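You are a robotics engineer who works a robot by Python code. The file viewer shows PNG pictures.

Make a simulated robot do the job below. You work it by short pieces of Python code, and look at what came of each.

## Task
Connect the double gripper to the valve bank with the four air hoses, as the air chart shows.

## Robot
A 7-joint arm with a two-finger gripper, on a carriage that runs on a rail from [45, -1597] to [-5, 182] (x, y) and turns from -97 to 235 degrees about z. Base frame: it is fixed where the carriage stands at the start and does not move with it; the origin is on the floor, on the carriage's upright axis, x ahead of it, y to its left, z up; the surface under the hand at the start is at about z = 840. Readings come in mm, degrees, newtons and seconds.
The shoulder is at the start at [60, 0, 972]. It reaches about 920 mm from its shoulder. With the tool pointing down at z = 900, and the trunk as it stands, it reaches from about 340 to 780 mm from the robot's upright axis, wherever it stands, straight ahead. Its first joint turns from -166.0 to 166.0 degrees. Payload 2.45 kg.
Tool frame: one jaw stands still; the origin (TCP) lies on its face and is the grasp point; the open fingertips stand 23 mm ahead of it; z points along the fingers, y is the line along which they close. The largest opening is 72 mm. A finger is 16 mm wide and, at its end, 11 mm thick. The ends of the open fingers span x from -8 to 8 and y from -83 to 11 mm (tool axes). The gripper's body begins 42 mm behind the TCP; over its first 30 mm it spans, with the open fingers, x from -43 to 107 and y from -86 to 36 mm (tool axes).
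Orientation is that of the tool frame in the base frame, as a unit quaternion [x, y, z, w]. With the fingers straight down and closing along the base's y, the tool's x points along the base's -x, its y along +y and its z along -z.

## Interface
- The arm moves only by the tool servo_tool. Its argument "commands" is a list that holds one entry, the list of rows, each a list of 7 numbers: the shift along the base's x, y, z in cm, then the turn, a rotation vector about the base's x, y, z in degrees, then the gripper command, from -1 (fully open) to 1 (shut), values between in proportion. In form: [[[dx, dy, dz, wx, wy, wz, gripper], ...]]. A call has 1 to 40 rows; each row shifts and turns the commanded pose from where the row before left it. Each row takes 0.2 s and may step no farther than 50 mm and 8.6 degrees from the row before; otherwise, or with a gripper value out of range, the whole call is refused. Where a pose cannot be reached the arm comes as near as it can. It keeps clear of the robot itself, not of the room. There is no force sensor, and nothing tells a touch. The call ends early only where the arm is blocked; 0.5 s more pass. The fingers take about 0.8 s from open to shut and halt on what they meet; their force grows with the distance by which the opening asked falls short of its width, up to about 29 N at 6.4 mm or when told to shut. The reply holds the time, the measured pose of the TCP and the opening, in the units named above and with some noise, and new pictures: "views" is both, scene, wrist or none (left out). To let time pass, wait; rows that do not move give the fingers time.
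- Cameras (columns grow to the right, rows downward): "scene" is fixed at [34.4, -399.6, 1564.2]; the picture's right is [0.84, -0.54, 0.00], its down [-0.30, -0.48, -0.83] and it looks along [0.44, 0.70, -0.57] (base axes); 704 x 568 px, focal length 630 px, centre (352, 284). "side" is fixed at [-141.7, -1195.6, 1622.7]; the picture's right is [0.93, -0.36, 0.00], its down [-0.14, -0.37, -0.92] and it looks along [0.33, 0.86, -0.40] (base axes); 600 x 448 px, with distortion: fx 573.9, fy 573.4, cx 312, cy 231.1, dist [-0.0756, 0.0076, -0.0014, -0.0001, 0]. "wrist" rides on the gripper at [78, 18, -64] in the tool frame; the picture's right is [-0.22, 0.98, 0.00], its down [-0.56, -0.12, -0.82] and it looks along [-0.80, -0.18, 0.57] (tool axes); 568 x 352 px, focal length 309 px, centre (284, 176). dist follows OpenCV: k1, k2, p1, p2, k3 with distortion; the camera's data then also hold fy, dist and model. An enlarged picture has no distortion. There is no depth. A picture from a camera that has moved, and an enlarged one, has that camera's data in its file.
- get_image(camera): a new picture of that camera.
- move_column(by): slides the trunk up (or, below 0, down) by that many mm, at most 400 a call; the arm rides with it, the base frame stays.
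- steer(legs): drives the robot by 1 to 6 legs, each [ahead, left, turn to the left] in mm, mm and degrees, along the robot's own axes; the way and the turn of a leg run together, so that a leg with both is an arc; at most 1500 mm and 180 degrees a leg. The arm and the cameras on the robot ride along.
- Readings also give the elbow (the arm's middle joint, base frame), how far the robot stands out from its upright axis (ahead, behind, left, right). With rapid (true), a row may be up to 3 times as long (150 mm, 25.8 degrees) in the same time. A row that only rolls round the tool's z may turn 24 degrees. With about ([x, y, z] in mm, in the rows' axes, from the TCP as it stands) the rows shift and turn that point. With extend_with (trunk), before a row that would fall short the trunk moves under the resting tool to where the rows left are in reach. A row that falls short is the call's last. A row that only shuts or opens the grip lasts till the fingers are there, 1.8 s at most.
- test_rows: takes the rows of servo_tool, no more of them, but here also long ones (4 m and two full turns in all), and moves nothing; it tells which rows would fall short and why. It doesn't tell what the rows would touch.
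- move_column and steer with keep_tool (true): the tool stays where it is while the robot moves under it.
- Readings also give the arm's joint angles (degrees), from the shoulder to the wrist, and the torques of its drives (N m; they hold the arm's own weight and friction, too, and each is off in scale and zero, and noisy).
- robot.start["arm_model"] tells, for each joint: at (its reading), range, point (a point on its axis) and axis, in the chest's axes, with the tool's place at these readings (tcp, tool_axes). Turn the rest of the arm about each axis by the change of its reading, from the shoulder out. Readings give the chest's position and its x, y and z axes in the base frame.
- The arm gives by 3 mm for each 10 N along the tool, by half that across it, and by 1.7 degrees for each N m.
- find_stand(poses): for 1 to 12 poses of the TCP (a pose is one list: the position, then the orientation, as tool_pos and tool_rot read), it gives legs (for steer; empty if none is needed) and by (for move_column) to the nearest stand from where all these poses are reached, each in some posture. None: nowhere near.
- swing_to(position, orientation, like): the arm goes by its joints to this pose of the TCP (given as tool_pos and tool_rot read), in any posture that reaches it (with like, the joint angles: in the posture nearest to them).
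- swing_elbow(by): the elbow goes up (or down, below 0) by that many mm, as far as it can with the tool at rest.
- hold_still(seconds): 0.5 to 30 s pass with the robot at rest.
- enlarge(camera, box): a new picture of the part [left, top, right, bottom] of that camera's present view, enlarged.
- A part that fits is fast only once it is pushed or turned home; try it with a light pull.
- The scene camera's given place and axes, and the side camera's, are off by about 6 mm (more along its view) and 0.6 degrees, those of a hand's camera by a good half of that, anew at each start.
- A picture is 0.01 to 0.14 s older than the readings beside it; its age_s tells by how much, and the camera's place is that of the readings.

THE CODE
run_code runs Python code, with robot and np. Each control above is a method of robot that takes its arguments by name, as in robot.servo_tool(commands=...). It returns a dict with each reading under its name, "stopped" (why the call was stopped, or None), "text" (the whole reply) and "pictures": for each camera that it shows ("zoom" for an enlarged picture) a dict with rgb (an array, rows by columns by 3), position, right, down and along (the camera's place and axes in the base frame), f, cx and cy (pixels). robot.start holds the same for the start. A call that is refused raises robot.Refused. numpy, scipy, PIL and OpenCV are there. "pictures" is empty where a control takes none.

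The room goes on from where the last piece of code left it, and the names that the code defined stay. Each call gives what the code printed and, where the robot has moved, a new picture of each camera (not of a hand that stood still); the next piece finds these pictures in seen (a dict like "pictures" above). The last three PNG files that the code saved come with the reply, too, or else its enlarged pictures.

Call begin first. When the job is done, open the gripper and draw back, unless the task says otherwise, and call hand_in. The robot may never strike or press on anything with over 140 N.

Request:
begin()

```text
The code runs in /workdir/runs/start0.
time_s: 0.0
tool_pos: [470.5, -20.4, 1173.7]
tool_rot: [0.001, 1.0, 0.0, 0.0]
width: 72.1
joint angles: [-40.2, 9.6, -50.5, 92.8, -22.1, 97.3, -40.6]
joint torques: [-0.17, -7.93, -1.47, -6.01, -0.09, -0.1, -0.01]
elbow: [146.8, 34.8, 1366.1]
trunk travel left (down, up): [-455.0, 135.0]
robot x, y, heading: [-0.6, 1.7, 0.1]
stands out: [534.0, 228.0, 396.0, 1810.0]
chest position: [0.1, -0.7, 972.3]
chest axes: [[1.0, 0.0, 0.0], [0.0, 1.0, 0.0], [0.0, 0.0, 1.0]]
at 0 s; pictures: scene, wrist, side
```

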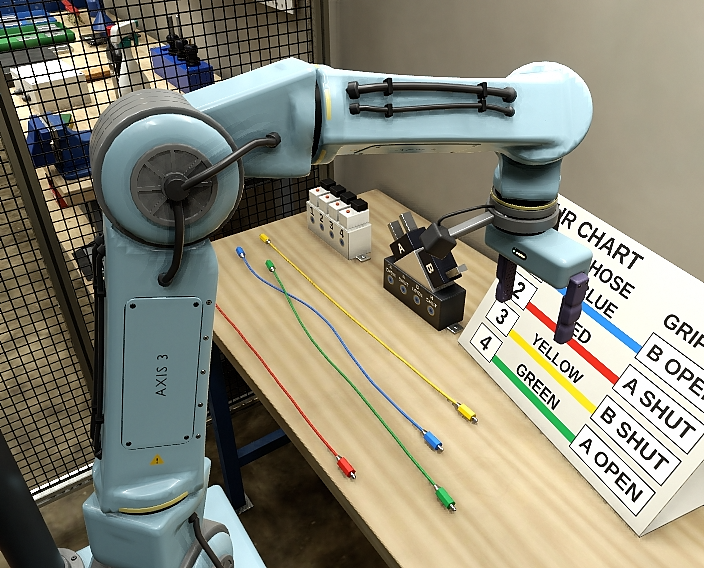

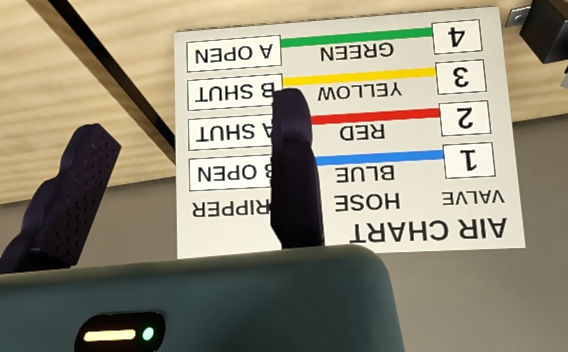

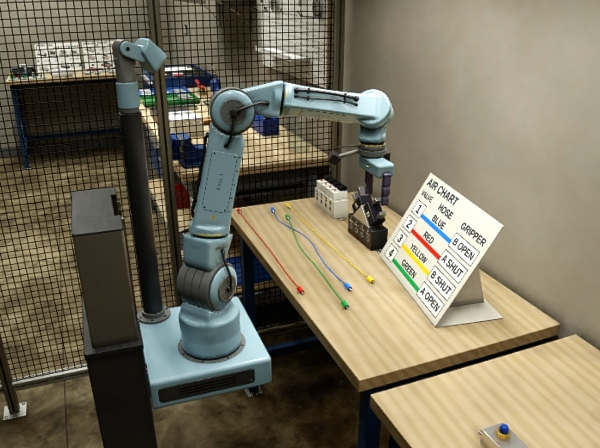

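```python
print({k:v for k,v in robot.start.items() if k not in('pictures','text')})
for c,p in robot.start['pictures'].items(): print(c,{k:v for k,v in p.items() if k!='rgb'})
from PIL import Image
def save(p,n): Image.fromarray(p['rgb']).save(n)
r=robot.enlarge(camera='scene',box=[290,170,400,270]); save(r['pictures']['zoom'],'a.png')
print({k:v for k,v in r['pictures']['zoom'].items() if k!='rgb'}, r['pictures']['zoom']['rgb'].shape)
r=robot.enlarge(camera='scene',box=[365,210,485,340]); save(r['pictures']['zoom'],'b.png')
r=robot.enlarge(camera='scene',box=[320,390,490,530]); save(r['pictures']['zoom'],'c.png')
```

```text
{'stopped': None, 'time_s': 0.0, 'tool_pos': [470.5, -20.4, 1173.7], 'tool_rot': [0.001, 1.0, 0.0, 0.0], 'width': 72.1, 'joint angles': [-40.2, 9.6, -50.5, 92.8, -22.1, 97.3, -40.6], 'joint torques': [-0.17, -7.93, -1.47, -6.01, -0.09, -0.1, -0.01], 'elbow': [146.8, 34.8, 1366.1], 'trunk travel left (down, up)': [-455.0, 135.0], 'robot x, y, heading': [-0.6, 1.7, 0.1], 'stands out': [534.0, 228.0, 396.0, 1810.0], 'chest position': [0.1, -0.7, 972.3], 'chest axes': [[1.0, 0.0, 0.0], [0.0, 1.0, 0.0], [0.0, 0.0, 1.0]], 'arm_model': {'at': [-40.22, 9.62, -50.46, 92.83, -22.11, 97.29, -40.61], 'range': [[-164.0, 164.0], [-84.0, 118.0], [-147.0, 147.0], [2.0, 147.0], [-164.0, 164.0], [-164.0, 164.0], [-172.0, 172.0]], 'point': [[60.0, 0.0, -168.4], [60.0, 0.0, 0.0], [75.5, 13.1, 120.0], [149.2, 36.8, 396.1], [256.5, 21.0, 417.5], [470.2, -20.6, 383.4], [470.2, -20.6, 313.4]], 'axis': [[0.0, 0.0, -1.0], [-0.6457, 0.7636, 0.0], [0.1275, 0.1079, 0.986], [0.1694, 0.9771, -0.1288], [0.9698, -0.1885, -0.1549], [0.5637, 0.6574, -0.5], [0.0002, 0.0001, -1.0]], 'slides': [False, False, False, False, False, False, False], 'tcp': [470.2, -20.6, 201.8], 'tool_axes':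 [[-1.0, -0.0001, -0.0002], [-0.0001, 1.0, 0.0001], [0.0002, 0.0001, -1.0]]}}
scene {'position': array([  34.4, -399.6, 1564.2]), 'right': array([ 0.8443, -0.5359,  0.    ]), 'down': array([-0.3028, -0.4771, -0.8251]), 'along': array([ 0.4422,  0.6966, -0.5651]), 'f': 629.9, 'cx': 352.0, 'cy': 284.0, 'age_s': 0.021}
wrist {'position': array([ 390.9,   -2.2, 1237.6]), 'right': array([2.159e-01, 9.764e-01, 4.000e-04]), 'down': array([ 0.56  , -0.1241,  0.8192]), 'along': array([ 0.8   , -0.1766, -0.5735]), 'f': 308.6, 'cx': 284.0, 'cy': 176.0, 'age_s': 0.048}
side {'position': array([ -141.7, -1195.6,  1622.7]), 'right': array([ 0.9331, -0.3597,  0.    ]), 'down': array([-0.1424, -0.3694, -0.9183]), 'along': array([ 0.3303,  0.8568, -0.3959]), 'f': 573.9, 'cx': 312.0, 'cy': 231.1, 'fy': 573.4, 'dist': array([-0.0756,  0.0076, -0.0014, -0.0001,  0.    ]), 'model': 'radial', 'age_s': 0.044}
{'position': array([  34.4, -399.6, 1564.2]), 'right': array([ 0.8443, -0.5359,  0.    ]), 'down': array([-0.3028, -0.4771, -0.8251]), 'along': array([ 0.4422,  0.6966, -0.5651]), 'f': 3577.7, 'cx': 391.8, 'cy': 647.5, 'age_s': 0.021} (568, 704, 3)
at 0 s; pictures: a.png, b.png, c.png
```

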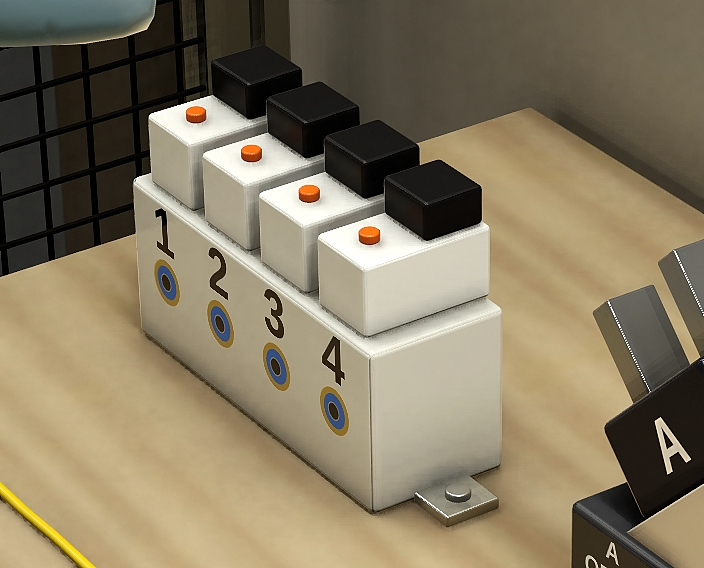

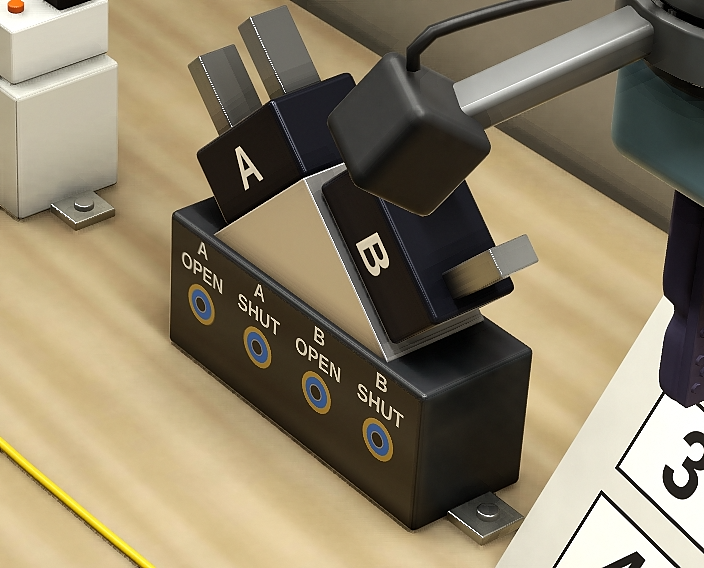

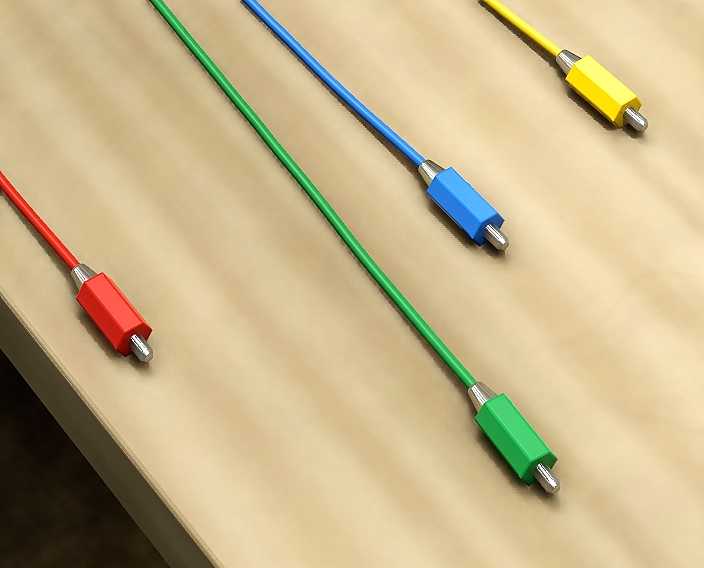

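```python
r=robot.enlarge(camera='scene',box=[215,220,335,330]); save(r['pictures']['zoom'],'a.png')
r=robot.enlarge(camera='side',box=[225,170,405,320]); save(r['pictures']['zoom'],'b.png')
r=robot.enlarge(camera='side',box=[380,165,520,330]); save(r['pictures']['zoom'],'c.png')
S=robot.start['pictures']
def ray(p,u,v):
    if 'dist' in p and p['dist'] is not None:
        import cv2
        K=np.array([[p['f'],0,p['cx']],[0,p['fy'],p['cy']],[0,0,1]])
        x,y=cv2.undistortPoints(np.array([[[u,v]]],float),K,np.array(p['dist'],float))[0,0]
    else:
        x,y=(u-p['cx'])/p['f'],(v-p['cy'])/p['f']
    d=np.array(p['along'])+x*np.array(p['right'])+y*np.array(p['down'])
    return np.array(p['position'],float),d/np.linalg.norm(d)
def onz(p,u,v,z):
    o,d=ray(p,u,v); return o+d*(z-o[2])/d[2]
def tri(*obs):
    A=np.zeros((3,3));b=np.zeros(3);R=[]
    for p,u,v in obs:
        o,d=ray(p,u,v);M=np.eye(3)-np.outer(d,d);A+=M;b+=M@o;R.append((o,M))
    X=np.linalg.solve(A,b)
    return X,[round(float(np.linalg.norm(M@(X-o))),2) for o,M in R]
def proj(p,X):
    d=np.array(X,float)-p['position'];z=d@p['along']
    return np.array([p['cx']+p['f']*(d@p['right'])/z,p['cy']+p['f']*(d@p['down'])/z])
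np.set_printoptions(precision=2,suppress=True)
for n,(u,v),(u2,v2) in [('red',(346,466),(299,289)),('green',(445,499),(344,302)),('blue',(433,440),(347,286)),('yellow',(467,412),(370,279)),('yel2',(265,238),(287,205)),('blue2',(241,253),(272,210)),('green2',(270,266),(287,217))]:
    print(n,onz(S['scene'],u,v,847),tri((S['scene'],u,v),(S['side'],u2,v2)))
```

```text
red [343.83 103.69 847.  ] (array([325.93,  90.7 , 864.94]), [9.52, 9.52])
green [427.   -14.51 847.  ] (array([403.66, -29.4 , 873.67]), [7.77, 7.77])
blue [477.88  75.33 847.  ] (array([455.19,  61.65, 865.24]), [9.83, 9.83])
yellow [557.85  91.55 847.  ] (array([532.45,  76.65, 865.33]), [9.81, 9.81])
yel2 [528.35 744.66 847.  ] (array([500.19, 702.53, 870.32]), [10.27, 10.27])
blue2 [456.   714.18 847.  ] (array([434.97, 683.18, 865.15]), [9.28, 9.28])
green2 [485.95 633.44 847.  ] (array([467.86, 611.86, 859.81]), [8.75, 8.75])
at 0 s; pictures: a.png, b.png, c.png
```

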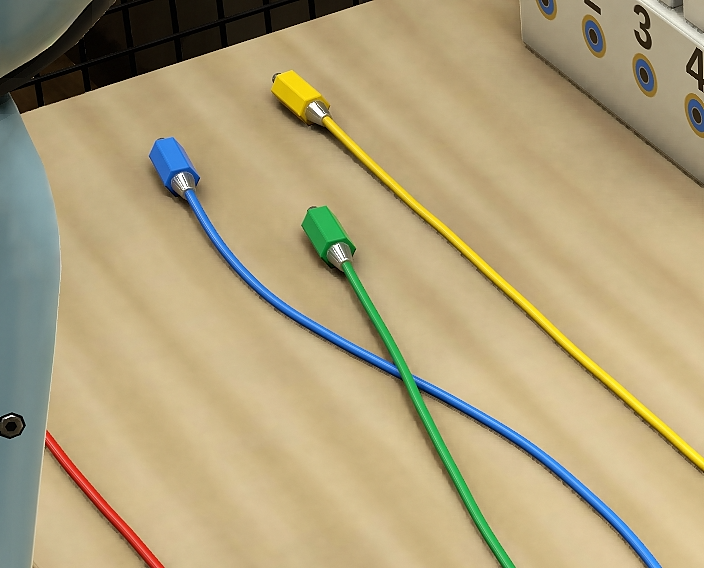

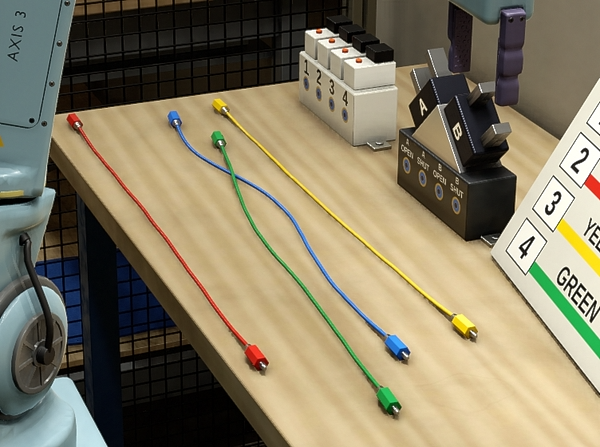

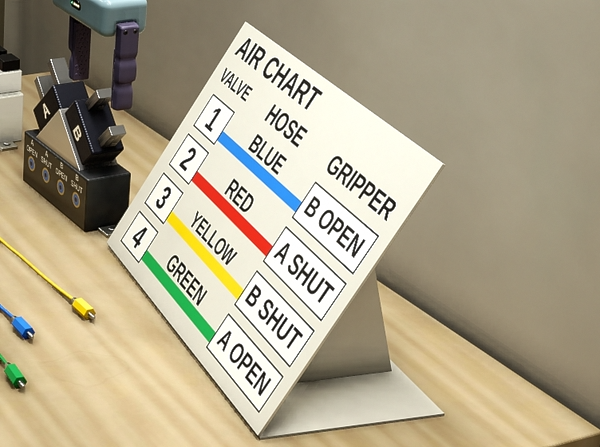

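```python
from scipy.spatial.transform import Rotation as Rot
ra=robot.enlarge(camera='scene',box=[290,170,400,270])['pictures']['zoom']
rb=robot.enlarge(camera='scene',box=[365,210,485,340])['pictures']['zoom']
a0=onz(ra,141,333,840);a1=onz(ra,373,513,840);a2=onz(ra,500,467,840)
print('valve base',a0,a1,a2)
b0=onz(rb,171,343,840);b1=onz(rb,415,529,840);b2=onz(rb,518,483,840)
print('grip base',b0,b1,b2)
def onplane(p,u,v,P,n):
    o,d=ray(p,u,v); return o+d*((P-o)@n)/(d@n)
na=np.cross(a1-a0,[0,0,1]);nb=np.cross(b1-b0,[0,0,1])
for uv in [(166,283),(220,324),(276,367),(334,411),(134,181),(371,357)]: print(onplane(ra,*uv,a0,na))
for uv in [(201,303),(257,346),(316,392),(377,439),(173,211),(426,398),(306,178),(275,101),(249,17)]: print(onplane(rb,*uv,b0,nb))
def Rtool(yaw,tilt):
    # yaw: heading of the pin direction (tool -x); tilt: tool z leans toward the pin direction
    R0=Rot.from_quat([0,1,0,0])
    return Rot.from_euler('z',yaw,degrees=True)*Rot.from_euler('y',-tilt,degrees=True)*R0
print(Rtool(0,25).as_matrix())
poses=[list(p)+list(Rtool(y,25).as_quat()) for p,y in [((343,104,855),-90),((427,-15,855),-90),((558,92,855),-90),((528,745,855),90),((340,740,855),90),((640,680,895),0),((640,280,895),0)]]
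print(robot.find_stand(poses=poses)['text'])
```

```text
valve base [636.66 741.47 840.  ] [643.43 573.11 840.  ] [702.62 574.99 840.  ]
grip base [646.18 445.48 840.  ] [654.6  278.13 840.  ] [711.86 279.11 840.  ]
[637.53 719.75 873.02]
[639.16 679.39 872.81]
[640.78 639.13 872.39]
[642.39 599.03 872.2 ]
[636.66 741.57 909.47]
[643.39 574.06 907.44]
[647.21 425.03 873.5 ]
[649.21 385.26 872.62]
[651.23 345.12 871.39]
[653.22 305.46 870.44]
[646.09 447.3  910.8 ]
[654.54 279.33 907.22]
[650.46 360.47 971.33]
[649.34 382.6  997.51]
[ 648.38  401.77 1028.24]
[[-0.91  0.    0.42]
 [ 0.    1.    0.  ]
 [-0.42  0.   -0.91]]
legs: None
by: None
at 0 s; pictures: scene, wrist, side, 008_zoom.png, 009_zoom.png
```

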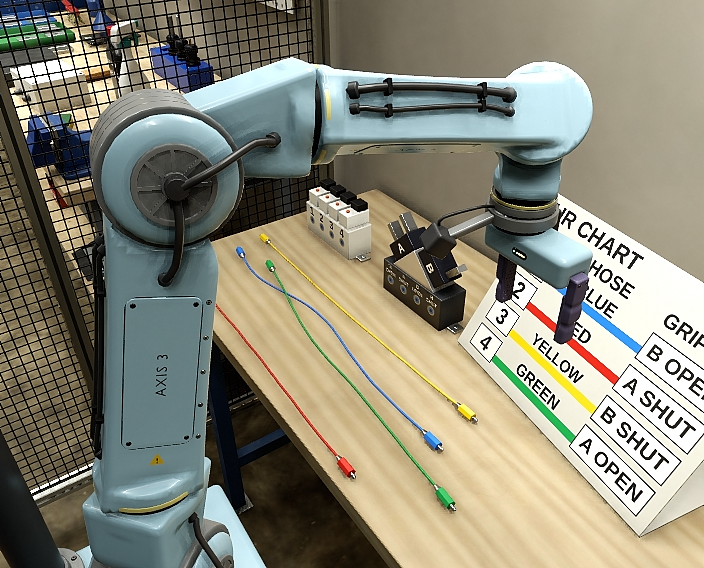

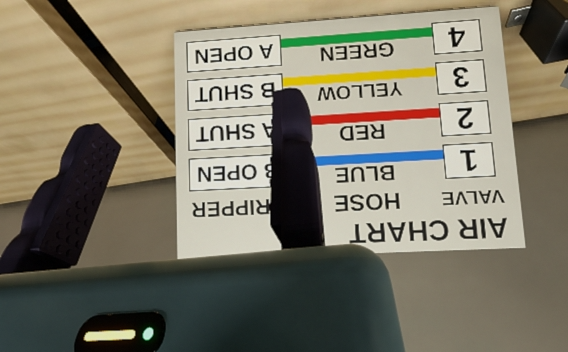

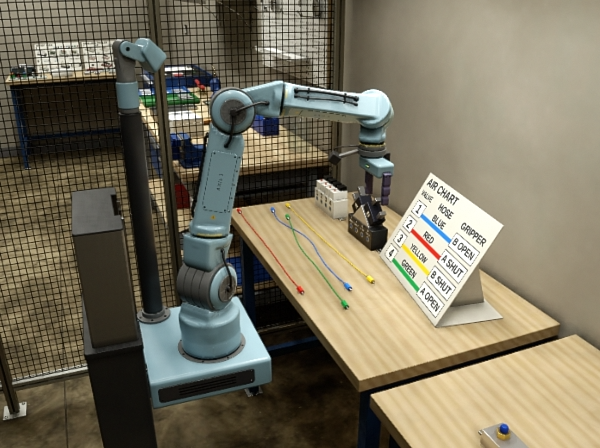

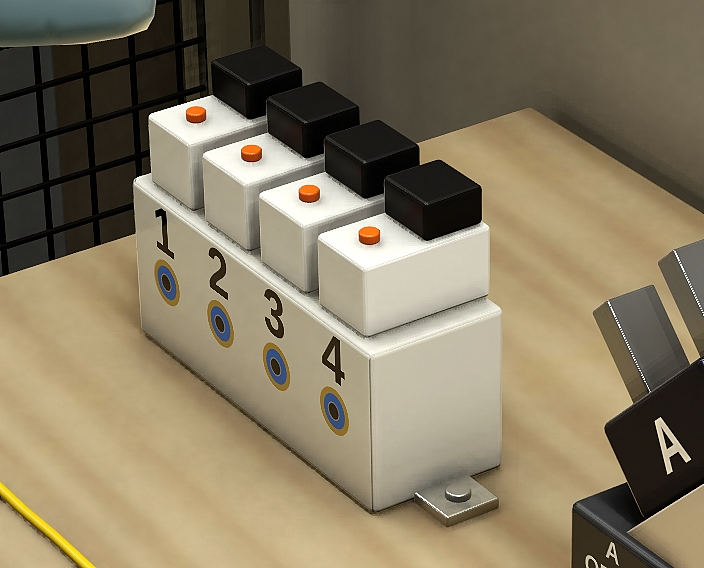

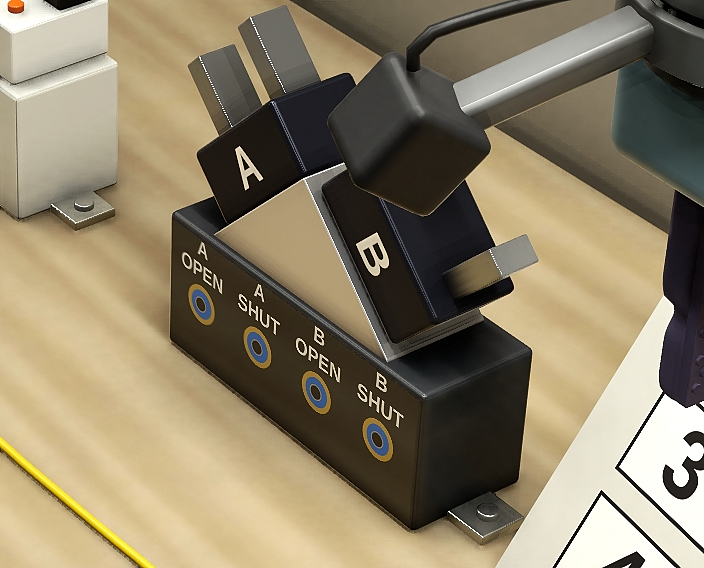

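```python
for p in poses:
    r=robot.find_stand(poses=[p]); print(np.array(p[:3]),r['legs'],r['by'])
AM=robot.start['arm_model']
def fk(q,full=False):
    R=np.eye(3);t=np.zeros(3);pts=[];axs=[]
    for i in range(7):
        a=np.array(AM['axis'][i],float);a/=np.linalg.norm(a);p=np.array(AM['point'][i],float)
        pts.append(R@p+t);axs.append(R@a)
        Ri=Rot.from_rotvec(a*np.radians(q[i]-AM['at'][i])).as_matrix()
        t=R@(p-Ri@p)+t;R=R@Ri
    P=R@np.array(AM['tcp'])+t;Rt=R@np.array(AM['tool_axes']).T
    return (P,Rt,np.array(pts),np.array(axs)) if full else (P,Rt)
P,Rt,pts,axs=fk(np.zeros(7),True);print(P,Rt,pts,axs)
```

```text
[343 104 855] [] 0.0
[427 -15 855] [] 0.0
[558  92 855] [] 0.0
[528 745 855] [[-5.1, 179.8, 0.0]] 0.0
[340 740 855] [[-4.2, 149.9, 0.0]] 0.0
[640 680 895] None None
[640 280 895] [] 0.0
[ 60.01   0.01 911.57] [[ 1. -0. -0.]
 [ 0.  1.  0.]
 [ 0. -0.  1.]] [[  60.      0.   -168.4 ]
 [  60.      0.      0.  ]
 [  59.96   -0.01  121.7 ]
 [  98.26    0.09  405.88]
 [  60.01    0.07  509.6 ]
 [  60.      0.02  729.97]
 [  60.      0.01  799.97]] [[ 0.    0.   -1.  ]
 [ 0.    1.    0.  ]
 [-0.    0.    1.  ]
 [-0.    1.   -0.  ]
 [-0.    0.    1.  ]
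 [-0.    0.87  0.5 ]
 [-0.    0.    1.  ]]
at 0 s; pictures: scene, wrist, side
```

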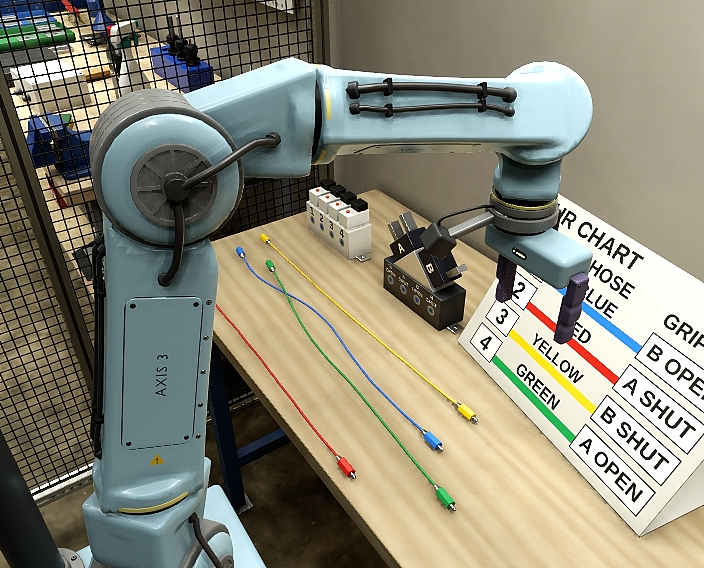

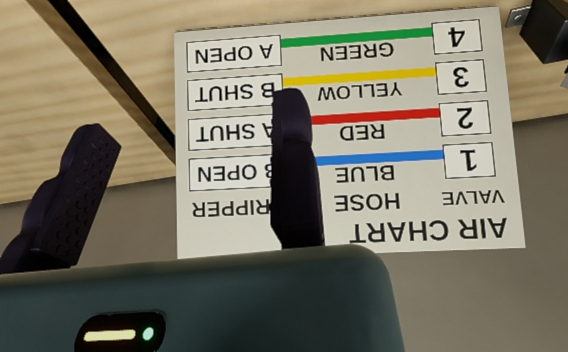

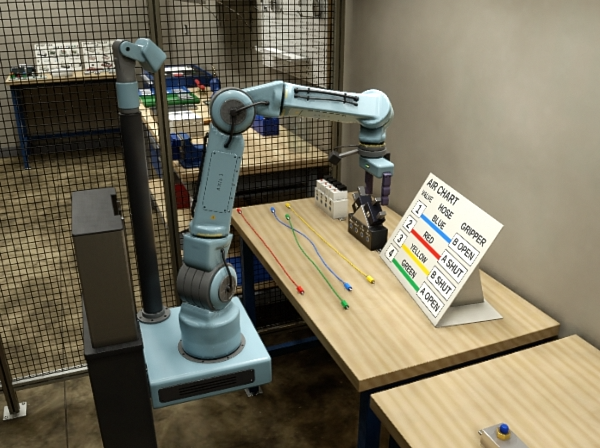

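```python
r=robot.steer(legs=[[-5,178,0]]);print(r['text'])
for tilt in (20,30,40,50):
  for y in (700,720):
    rr=robot.find_stand(poses=[[610,y,885]+list(Rtool(0,tilt).as_quat())]);print(tilt,y,rr['legs'],rr['by'])
```

```text
time_s: 1.7
tool_pos: [464.8, 157.9, 1174.3]
tool_rot: [0.001, 1.0, 0.0, 0.0]
width: 72.1
joint angles: [-40.2, 9.6, -50.5, 92.8, -22.1, 97.3, -40.6]
joint torques: [-0.37, -7.67, -1.3, -6.05, -0.08, -0.05, -0.05]
elbow: [144.8, 215.0, 1368.3]
trunk travel left (down, up): [-455.0, 135.0]
robot x, y, heading: [-7.8, 180.4, 0.1]
stands out: [534.0, 228.0, 245.0, 1989.0]
chest position: [-6.2, 176.6, 972.8]
chest axes: [[1.0, 0.0, -0.0001], [0.0, 1.0, 0.0], [0.0001, 0.0, 1.0]]
20 700 None None
20 720 None None
30 700 [[0.0, 0.0, 15.0]] 0.0
30 720 [[0.0, 0.0, 30.0]] 100.0
40 700 [] 0.0
40 720 [[0.0, 0.0, 15.0]] 0.0
50 700 [] 0.0
50 720 [] 0.0
at 2 s; pictures: scene, wrist, side
```

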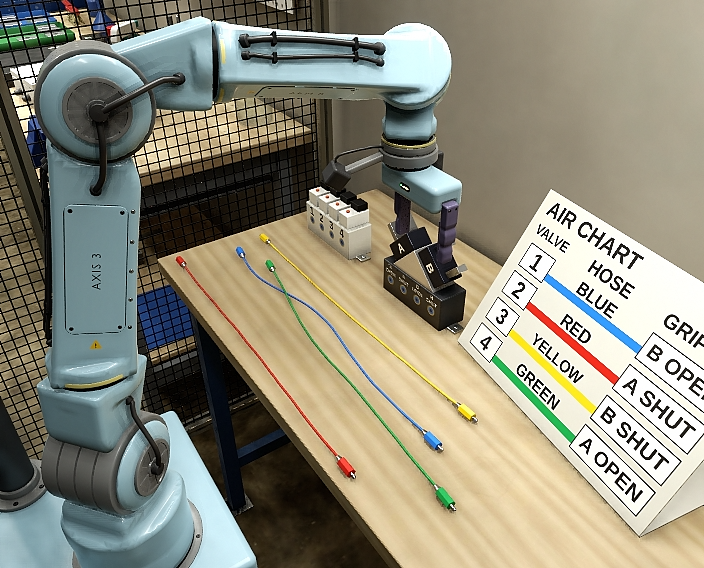

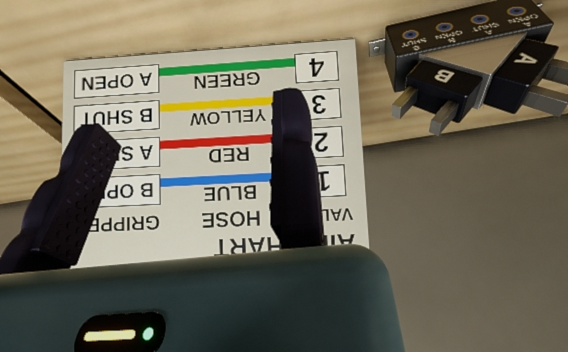

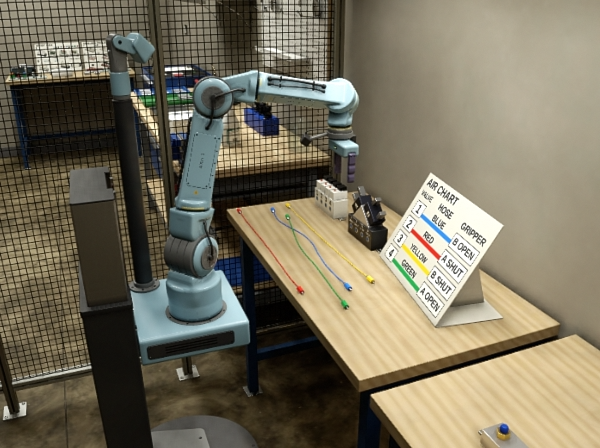

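```python
import time
G=[-1.0]; LAST=[r]
def pose(r=None):
    r=r or LAST[0]; return np.array(r['tool_pos'],float),Rot.from_quat(r['tool_rot'])
def mkrows(P0,R0,P1,R1,g,step=30,astep=6,nmin=1):
    dP=np.array(P1,float)-P0; dR=np.degrees((R1*R0.inv()).as_rotvec())
    n=int(max(nmin,np.ceil(np.linalg.norm(dP)/step),np.ceil(np.linalg.norm(dR)/astep)))
    return [[*(dP/n/10).tolist(),*(dR/n).tolist(),float(g)] for _ in range(n)]
def run(rows,views='none',**k):
    for i in range(0,len(rows),40):
        r=robot.servo_tool(commands=[rows[i:i+40]],views=views,**k); LAST[0]=r
        if r['stopped']: print('STOPPED',r['stopped']); break
    return r
def rep(r=None):
    r=r or LAST[0]; P,R=pose(r); M=R.as_matrix()
    print('t',r['time_s'],'P',P,'yaw %.1f tilt %.1f roll %.1f'%(np.degrees(np.arctan2(-M[0,1],M[1,1])),np.degrees(np.arctan2(-M[2,0],-M[2,2])),np.degrees(np.arcsin(M[2,1]))),'w',r['width'],'q',r['joint angles'],'chest',r['chest position'],r['stopped'] or '')
def move(P1,R1=None,g=None,step=30,astep=6,views='none',quiet=False,**k):
    P0,R0=pose()
    if R1 is None: R1=R0
    if g is not None: G[0]=g
    r=run(mkrows(P0,R0,P1,R1,G[0],step,astep),views,**k)
    if not quiet: rep(r)
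    return r
r=move([500,350,1100],Rtool(0,15))
r=move([540,350,970],Rtool(0,25),views='wrist');print(r['text'])
```

```text
t 3.6 P [ 500.   351.7 1100.2] yaw -0.2 tilt 14.8 roll -0.1 w 72.1 q [-58.5, 14.9, -43.4, 100.6, -10.3, 63.7, -3.2] chest [-6.5, 177.0, 973.0] 
t 5.0 P [541.8 349.4 970.1] yaw 0.6 tilt 25.1 roll -0.0 w 72.1 q [-49.8, 25.2, -35.3, 113.1, 9.3, 26.1, -0.5] chest [-5.9, 179.2, 973.4] 
time_s: 5.0
tool_pos: [541.8, 349.4, 970.1]
tool_rot: [-0.005, 0.976, 0.001, 0.217]
width: 72.1
joint angles: [-49.8, 25.2, -35.3, 113.1, 9.3, 26.1, -0.5]
joint torques: [-0.53, -12.73, -2.75, -5.13, -0.13, -0.46, -0.04]
elbow: [200.6, 318.3, 1327.1]
joints allow a turn about the tool's z of: [280.0, -230.0]
trunk travel left (down, up): [-455.0, 135.0]
robot x, y, heading: [-2.0, 178.3, 0.4]
stands out: [565.0, 228.0, 245.0, 1990.0]
chest position: [-5.9, 179.2, 973.4]
chest axes: [[1.0, 0.0, 0.0001], [0.0, 1.0, 0.0], [-0.0001, 0.0, 1.0]]
at 5 s; pictures: scene, wrist, side
```

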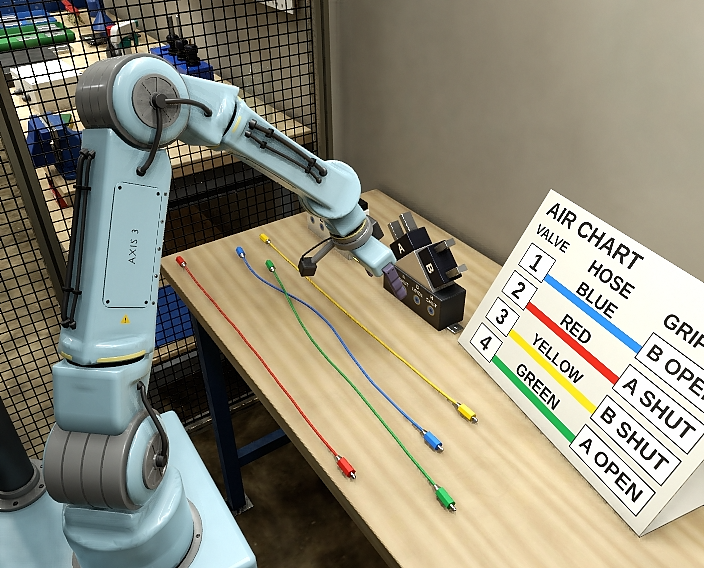

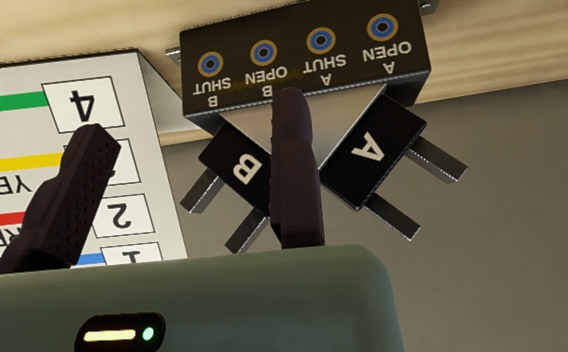

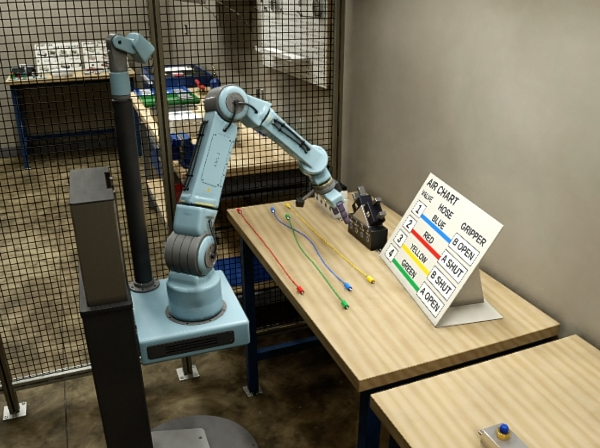

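```python
Ps=[];Qs=[];Cs=[]
for i in range(8):
    r=robot.get_image(camera='wrist');Ps.append(r['tool_pos']);Qs.append(r['tool_rot']);p=r['pictures']['wrist']
    P,R=pose(r);Cs.append(np.r_[p['position'],R.inv().apply(p['position']-P),R.inv().apply(p['along'])*100,R.inv().apply(p['right'])*100])
print(np.array(Ps),np.array(Qs)*100,np.array(Cs),r['time_s'])
r=robot.enlarge(camera='wrist',box=[300,0,410,70]);print(r.keys());save(r['pictures']['zoom'],'a.png');print({k:v for k,v in r['pictures']['zoom'].items() if k!='rgb'})
```

```text
Traceback (most recent call last):
  File "code7", line 3, in <module>
    r=robot.get_image(camera='wrist');Ps.append(r['tool_pos']);Qs.append(r['tool_rot']);p=r['pictures']['wrist']
                                                ~^^^^^^^^^^^^
KeyError: 'tool_pos'
at 5 s; pictures: none, as the robot has not moved
```

```python
print(r.keys(),r['text'])
Ps=[];Qs=[];Cs=[]
for i in range(6):
    r=robot.hold_still(seconds=0.5);LAST[0]=r;Ps.append(r['tool_pos']);Qs.append(r['tool_rot']);p=robot.get_image(camera='wrist')['pictures']['wrist']
    P,R=pose(r);Cs.append(np.r_[p['position'],R.inv().apply(p['position']-P),R.inv().apply(p['along'])*100,R.inv().apply(p['right'])*100])
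print(np.array(Ps),np.array(Qs)*100,np.array(Cs),r['time_s'])
r=robot.enlarge(camera='wrist',box=[300,0,410,70]);print(r.keys());save(r['pictures']['zoom'],'a.png');print({k:v for k,v in r['pictures']['zoom'].items() if k!='rgb'})
```

```text
dict_keys(['stopped', 'text', 'taken', 'pictures']) taken
[[539.9 349.1 970.3]
 [539.9 349.1 970.4]
 [539.9 349.1 970.4]
 [539.9 349.1 970.4]
 [539.9 349.1 970.4]
 [539.9 349.1 970.4]] [[-0.5 97.6  0.  21.7]
 [-0.5 97.6  0.1 21.7]
 [-0.5 97.6  0.1 21.7]
 [-0.5 97.6  0.1 21.7]
 [-0.5 97.6  0.1 21.7]
 [-0.5 97.6  0.1 21.7]] [[441.2  365.2  994.1   79.16  17.01 -63.34 -79.95 -17.79  57.38 -21.81
   97.59  -0.14]
 [441.2  365.2  994.2   79.16  17.1  -63.31 -79.96 -17.86  57.35 -21.77
   97.6    0.05]
 [441.2  365.2  994.2   79.16  17.1  -63.31 -79.96 -17.86  57.35 -21.77
   97.6    0.05]
 [441.2  365.2  994.2   79.16  17.1  -63.31 -79.96 -17.86  57.35 -21.77
   97.6    0.05]
 [441.2  365.2  994.2   79.16  17.1  -63.31 -79.96 -17.86  57.35 -21.77
   97.6    0.05]
 [441.2  365.2  994.2   79.16  17.1  -63.31 -79.96 -17.86  57.35 -21.77
   97.6    0.05]] 8.1
dict_keys(['stopped', 'text', '5.03 times; it has an f, cx and cy of its own', 'pictures'])
{'position': array([441.2, 365.2, 994.2]), 'right': array([0.19, 0.98, 0.09]), 'down': array([ 0.16, -0.12,  0.98]), 'along': array([ 0.97, -0.17, -0.18]), 'f': 1551.9, 'cx': -73.0, 'cy': 885.0, 'age_s': 0.053}
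at 8 s; pictures: scene, wrist, side, a.png
```

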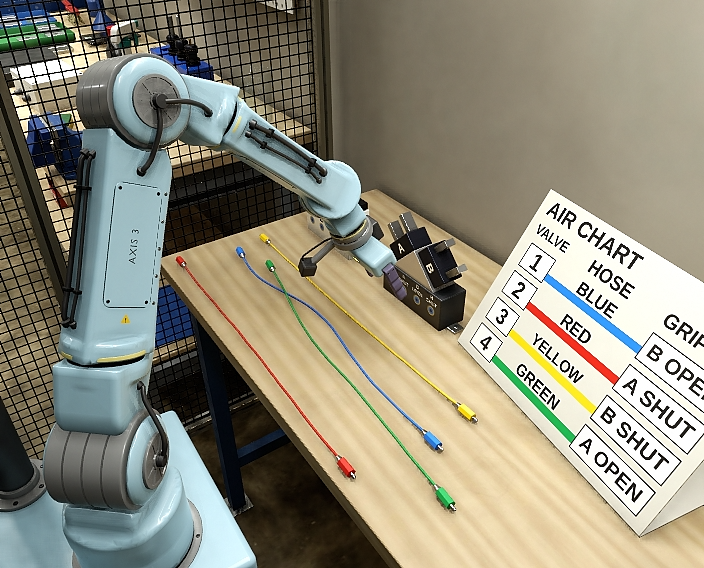

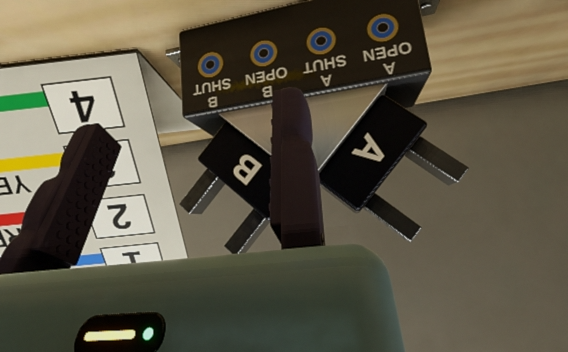

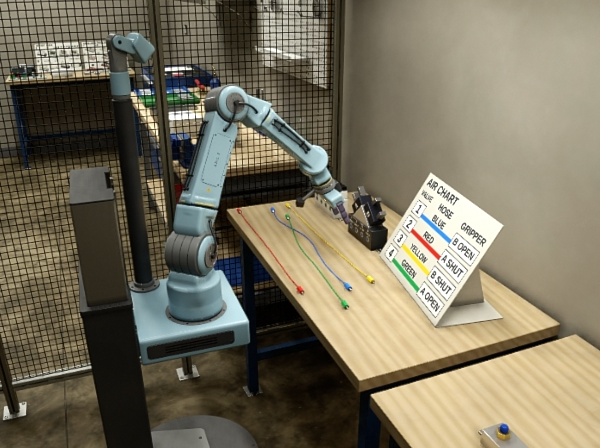

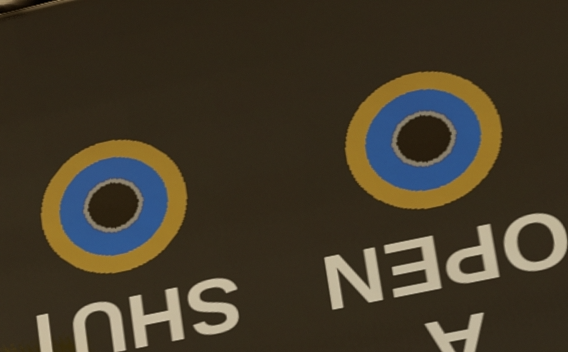

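```python
import cv2
from scipy import ndimage as ndi
def bluemask(rgb):
    a=rgb.astype(float);return (a[...,2]>a[...,0]*1.35+8)&(a[...,2]>60)&(a[...,2]>a[...,1]*1.1)
def zoom(cam,u,v,k=6):
    W,H={'wrist':(568,352),'scene':(704,568),'side':(600,448)}[cam]
    w,h=W/k,H/k
    l=float(np.clip(u-w/2,0,W-w));t=float(np.clip(v-h/2,0,H-h))
    return robot.enlarge(camera=cam,box=[int(l),int(t),int(np.ceil(l+w)),int(np.ceil(t+h))])['pictures']['zoom']
def ringcentre(z,uv):
    m=ndi.binary_opening(bluemask(z['rgb']),iterations=1)
    lab,n=ndi.label(m);best=None
    for i in range(1,n+1):
        mi=lab==i
        if mi.sum()<150: continue
        f=ndi.binary_fill_holes(mi);h=f&~mi
        if h.sum()<0.15*f.sum() or h.sum()>0.6*f.sum(): continue
        ys,xs=np.nonzero(f)
        if xs.min()==0 or ys.min()==0 or xs.max()==f.shape[1]-1 or ys.max()==f.shape[0]-1: continue
        co=np.array([xs.mean(),ys.mean()]);ys,xs=np.nonzero(h);ci=np.array([xs.mean(),ys.mean()])
        if np.linalg.norm(co-ci)>0.06*np.sqrt(f.sum()): continue
        k=h.sum()/f.sum()
        c=(co+ci)/2+0.5
        d=np.linalg.norm(c-uv)
        if best is None or d<best[0]: best=(d,c,k,np.sqrt(f.sum()/np.pi))
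    return best
PORT={'V1':[637.5,719.7,873],'V2':[639.2,679.4,873],'V3':[640.8,639.1,873],'V4':[642.4,599,873],'AO':[647.2,425,873],'AS':[649.2,385.3,873],'BO':[651.2,345.1,873],'BS':[653.2,305.5,873]}
PORT={k:np.array(v,float) for k,v in PORT.items()}
p=robot.get_image(camera='wrist')['pictures']['wrist']
for k,uv in zip(['BS','BO','AS','AO'],[(210,64),(263,52),(320,40),(382,27)]):
    z=zoom('wrist',*uv);o,d=ray(p,*uv);b=ringcentre(z,proj(z,o+100*d));print(k,proj(p,PORT[k]),b, onplane(z,*b[1],PORT[k],nb))
```

```text
BS [245.31  75.62] (np.float64(4.5310551481727614), array([285.73, 180.08]), np.float64(0.32549246813441485), np.float64(52.41196731440362)) [654.64 276.95 857.27]
BO [295.59  64.85] (np.float64(8.494664672400853), array([288.02, 183.38]), np.float64(0.32172385283174865), np.float64(55.497445515215915)) [652.38 321.57 857.89]
AS [350.66  53.08] (np.float64(8.607259428409435), array([290.44, 181.55]), np.float64(0.31696632289860366), np.float64(59.056933741228)) [650.18 365.75 858.48]
AO [409.52  40.48] (np.float64(6.307978379425502), array([288.46, 164.02]), np.float64(0.31920077972709554), np.float64(62.602167044718435)) [647.99 409.32 859.08]
at 8 s; pictures: 050_zoom.png, 051_zoom.png, 052_zoom.png
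```

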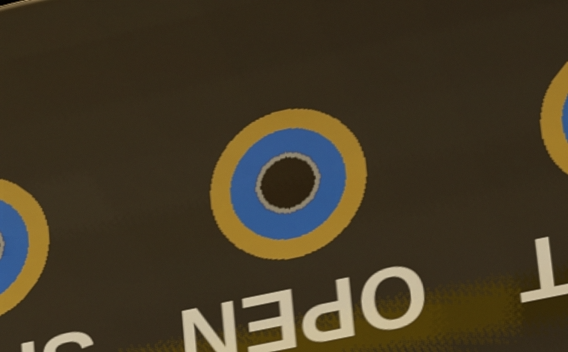

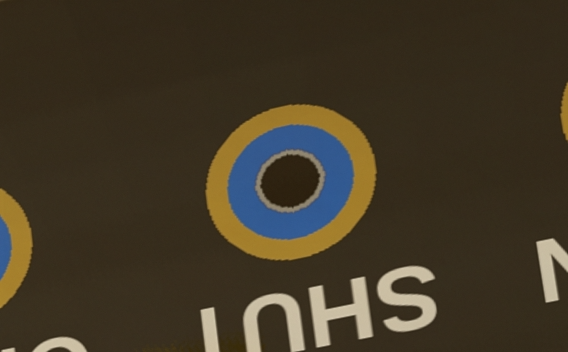

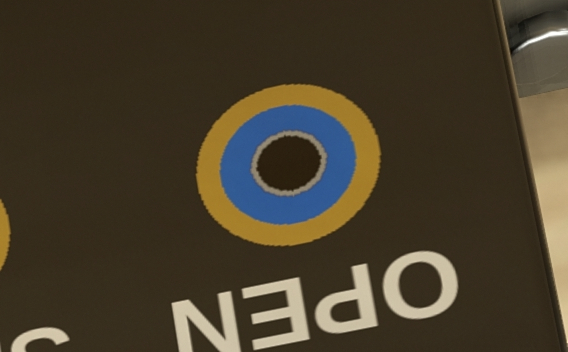

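```python
for k in PORT: PORT[k]+=np.array([-19,-20,-1.])
OBS=[];VIEWS=[]
def sight(names,cmd=None):
    p=robot.get_image(camera='wrist')['pictures']['wrist'];got=[]
    VIEWS.append(dict(p=p,r=LAST[0],cmd=cmd))
    for k in names:
        if (PORT[k]-p['position'])@p['along']<30: continue
        u,v=proj(p,PORT[k])
        if not(8<u<560 and 8<v<344): continue
        z=zoom('wrist',u,v,4);b=ringcentre(z,proj(z,PORT[k]))
        if b and b[0]<z['f']*14/np.linalg.norm(PORT[k]-p['position']):
            x=(b[1][0]-z['cx'])/z['f'];y=(b[1][1]-z['cy'])/z['f']
            OBS.append((len(VIEWS)-1,k,x,y));got.append(k)
    print('  saw',got)
GP=['AO','AS','BO','BS'];VP=['V1','V2','V3','V4']
sight(GP)
for P,y,t in [([560,345,930],0,25),([540,290,930],25,20),([540,420,930],-25,20),([500,370,960],0,10),([560,400,920],0,5),([540,480,930],0,20)]:
    move(P,Rtool(y,t));sight(GP+VP,(P,y,t))
```

```text
saw ['AO', 'AS', 'BO', 'BS']
t 9.0 P [561.4 345.4 929.1] yaw 0.1 tilt 25.0 roll -0.0 w 72.1 q [-43.3, 30.2, -29.4, 112.2, 14.3, 20.7, -2.4] chest [-5.5, 179.3, 973.4] 
  saw ['AO', 'AS', 'BS']
t 10.6 P [538.1 290.  930.1] yaw 25.0 tilt 20.1 roll 0.0 w 72.1 q [-14.9, 24.2, -4.7, 116.5, 12.8, 24.1, -36.6] chest [-5.8, 179.2, 973.4] 
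  saw ['AO', 'AS', 'BS']
t 12.9 P [541.3 418.8 931.4] yaw -25.4 tilt 20.0 roll -0.1 w 72.1 q [-63.0, 39.5, -46.1, 102.3, 8.4, 42.4, 27.3] chest [-5.6, 179.2, 973.2] 
  saw ['AO', 'BO', 'BS']
t 14.5 P [499.2 369.8 959.3] yaw 0.0 tilt 10.0 roll 0.1 w 72.1 q [-49.6, 25.7, -32.6, 110.5, 4.3, 45.4, -2.8] chest [-5.7, 179.3, 973.1] 
  saw ['AO', 'BO', 'BS']
t 16.1 P [559.7 399.  919.7] yaw -0.1 tilt 5.2 roll 0.0 w 72.1 q [-43.9, 38.2, -29.5, 95.6, 7.2, 55.0, -8.3] chest [-5.7, 179.2, 973.2] 
  saw ['AS', 'BO', 'BS']
t 17.2 P [539.3 481.3 930.4] yaw -0.1 tilt 20.0 roll -0.1 w 72.1 q [-59.7, 37.6, -35.7, 99.4, 9.1, 37.6, 9.3] chest [-5.7, 179.1, 973.2] 
  saw ['AO', 'AS', 'V3', 'V4']
at 17 s; pictures: scene, wrist, side, 093_zoom.png, 094_zoom.png, 095_zoom.png
```

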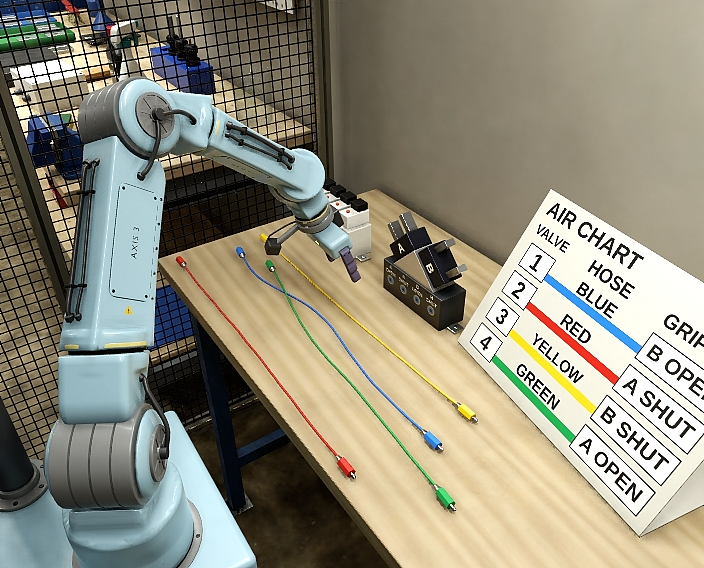

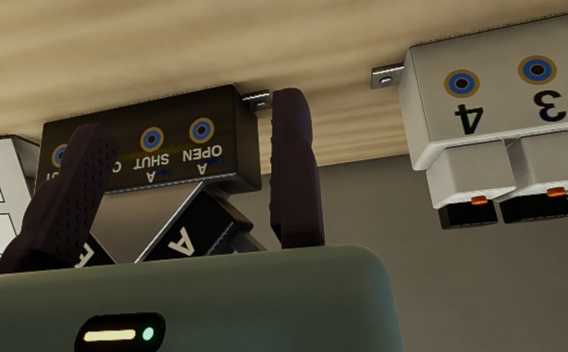

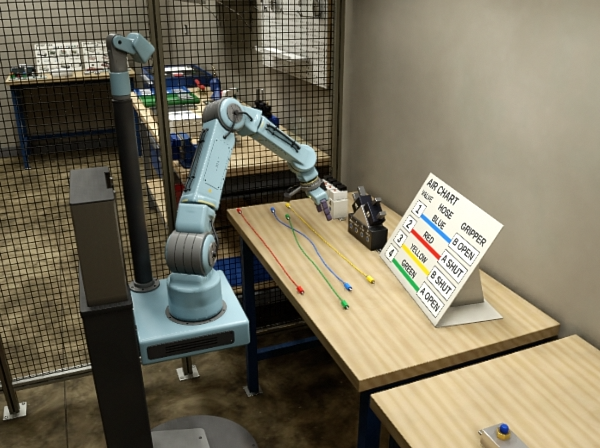

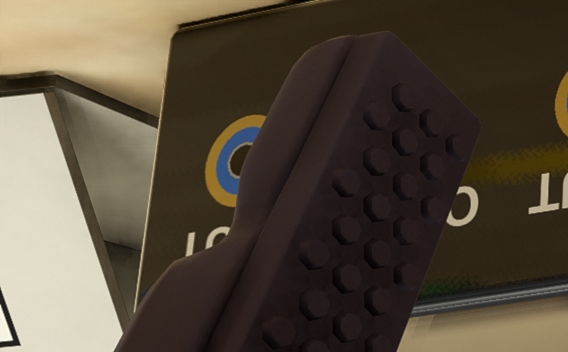

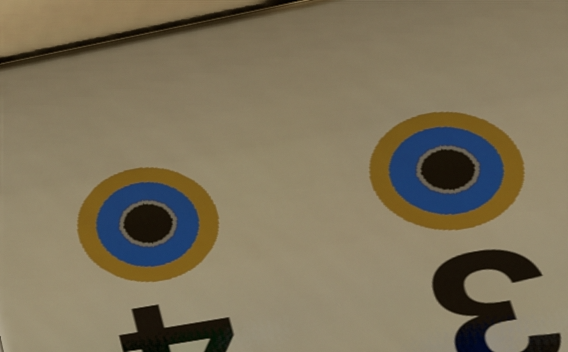

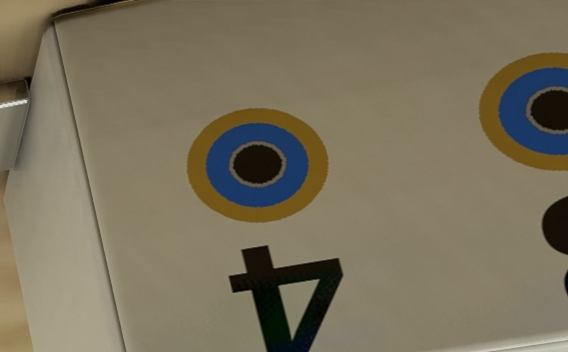

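```python
for P,y,t in [([530,560,930],0,20),([540,620,940],0,25),([520,580,930],30,20),([500,660,930],-15,25),([490,620,960],10,5),([540,600,915],10,10)]:
    move(P,Rtool(y,t));sight(GP+VP,(P,y,t))
def camR(p): return np.array([p['right'],p['down'],p['along']]).T
for V in VIEWS:
    P,R=pose(V['r']);p=V['p']
    print(R.inv().apply(p['position']-P),np.degrees((R.inv()*Rot.from_matrix(camR(p))*(pose(VIEWS[0]['r'])[1].inv()*Rot.from_matrix(camR(VIEWS[0]['p']))).inv()).as_rotvec()))
from scipy.optimize import least_squares
names=GP+VP
def res(x,mount=True):
    out=[]
    dt=x[24:27];dr=Rot.from_rotvec(np.radians(x[27:30])).as_matrix()
    for vi,k,u,v in OBS:
        p=VIEWS[vi]['p'];Rc=camR(p);c=p['position']+Rc@dt;Rc=Rc@dr
        X=x[3*names.index(k):3*names.index(k)+3];d=Rc.T@(X-c)
        out+=[d[0]-u*d[2],d[1]-v*d[2]]
    return np.r_[out,x[24:27]/3*0.1,x[27:30]/0.35*0.1]
s=least_squares(res,np.r_[np.concatenate([PORT[k] for k in names]),np.zeros(6)])
print(s.x[:24].reshape(8,3),s.x[24:],np.sqrt(np.mean(s.fun[:-6]**2)))
for o,e in zip(OBS,s.fun[:-6].reshape(-1,2)): print(o[:2],e,end='; ')
```

```text
t 18.2 P [531.4 558.1 931.6] yaw -0.1 tilt 20.0 roll -0.1 w 72.1 q [-65.3, 43.2, -36.9, 89.2, 6.4, 45.5, 15.5] chest [-5.8, 179.0, 973.2] 
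  saw ['BO', 'V1', 'V2', 'V3', 'V4']
t 19.3 P [540.4 621.9 938.6] yaw 0.2 tilt 24.7 roll -0.0 w 72.1 q [-68.8, 48.8, -39.3, 78.6, 4.1, 49.1, 21.1] chest [-5.6, 179.1, 973.2] 
  saw ['AO', 'V1', 'V2', 'V4']
t 20.9 P [518.6 580.  931.3] yaw 30.1 tilt 20.2 roll 0.3 w 72.1 q [-55.3, 38.3, -20.5, 91.8, 6.9, 37.7, -11.1] chest [-5.0, 179.3, 971.4] 
  saw ['V1', 'V2', 'V4']
t 22.9 P [500.4 658.6 929. ] yaw -14.9 tilt 24.9 roll -0.1 w 72.1 q [-76.7, 54.9, -47.2, 72.9, 2.2, 60.9, 37.2] chest [-5.0, 179.0, 971.4] 
  saw ['AO', 'V1', 'V2', 'V4']
t 24.6 P [489.9 620.6 959.6] yaw 10.2 tilt 5.1 roll -0.1 w 72.1 q [-63.3, 45.2, -31.6, 74.3, 1.3, 73.4, 0.3] chest [-5.1, 179.3, 971.8] 
  saw ['AO', 'V1', 'V2', 'V4']
t 25.7 P [540.3 599.1 915.7] yaw 9.9 tilt 9.9 roll 0.2 w 72.1 q [-58.8, 49.2, -30.7, 75.1, 5.9, 62.0, 0.1] chest [-4.9, 179.2, 971.8] 
  saw ['V1', 'V2', 'V4']
[ 79.16  17.1  -63.31] [0. 0. 0.]
[ 80.23  18.08 -63.82] [-0.   -0.08  0.03]
[ 77.32  18.25 -62.95] [0.09 0.11 0.11]
[ 80.29  17.42 -62.84] [-0.06 -0.03  0.19]
[ 81.37  17.01 -64.35] [0.03 0.03 0.09]
[ 81.22  18.43 -63.86] [ 0.05 -0.04 -0.09]
[ 80.66  17.42 -63.82] [-0.18 -0.04  0.01]
[ 80.33  18.22 -62.96] [-0.   -0.06  0.06]
[ 81.03  16.67 -64.16] [-0.15 -0.02 -0.02]
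[ 78.98  18.81 -62.9 ] [ 0.1   0.07 -0.06]
[ 79.3   18.74 -62.86] [ 0.16 -0.04  0.03]
[ 78.22  17.9  -63.77] [ 0.05 -0.01  0.02]
[ 79.65  18.65 -61.48] [ 0.01 -0.07  0.04]
[[628.   409.27 873.36]
 [628.47 369.15 873.76]
 [630.84 327.92 872.74]
 [630.29 289.09 874.02]
 [619.98 699.53 873.48]
 [621.09 659.36 873.47]
 [617.01 617.66 875.59]
 [622.04 579.45 873.94]] [-0.06  4.13 -4.44  0.38  0.63  0.24] 0.5245055001573402
(0, 'AO') [ 0.11 -0.05]; (0, 'AS') [ 0.33 -0.16]; (0, 'BO') [-0.47 -0.22]; (0, 'BS') [ 0.33 -0.21]; (1, 'AO') [-0.8  -0.48]; (1, 'AS') [-0.51 -0.44]; (1, 'BS') [-0.52 -0.33]; (2, 'AO') [-0.29 -0.48]; (2, 'AS') [-0.09 -0.53]; (2, 'BS') [-0.56 -0.73]; (3, 'AO') [0.07 0.06]; (3, 'BO') [-0.26  0.32]; (3, 'BS') [-0.56  0.99]; (4, 'AO') [0.89 0.18]; (4, 'BO') [0.55 0.22]; (4, 'BS') [1.36 0.36]; (5, 'AS') [ 0.43 -0.06]; (5, 'BO') [ 0.06 -0.1 ]; (5, 'BS') [0.1  0.04]; (6, 'AO') [0.39 1.04]; (6, 'AS') [-0.08  1.22]; (6, 'V3') [0.08 0.37]; (6, 'V4') [-0.39  0.87]; (7, 'BO') [ 0.14 -0.14]; (7, 'V1') [ 0.11 -0.02]; (7, 'V2') [ 0.25 -0.01]; (7, 'V3') [-0.08 -0.37]; (7, 'V4') [ 0.83 -0.2 ]; (8, 'AO') [0.93 0.08]; (8, 'V1') [ 0.63 -0.32]; (8, 'V2') [ 0.77 -0.28]; (8, 'V4') [ 0.88 -0.3 ]; (9, 'V1') [-0.73  0.33]; (9, 'V2') [-0.81  0.15]; (9, 'V4') [-0.44 -0.27]; (10, 'AO') [-0.89  0.46]; (10, 'V1') [-0.56 -0.07]; (10, 'V2') [-0.6   0.02]; (10, 'V4') [-0.99  0.27]; (11, 'AO') [-0.39 -0.95]; (11, 'V1') [ 0.37 -0.65]; (11, 'V2') [ 0.23 -0.67]; (11, 'V4') [ 0.09 -1.04]; (12, 'V1') [-0.03  0.71]; (12, 'V2') [-0.01  0.76]; (12, 'V4') [0.1  0.67];
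at 26 s; pictures: scene, wrist, side, 139_zoom.png, 140_zoom.png, 141_zoom.png
```

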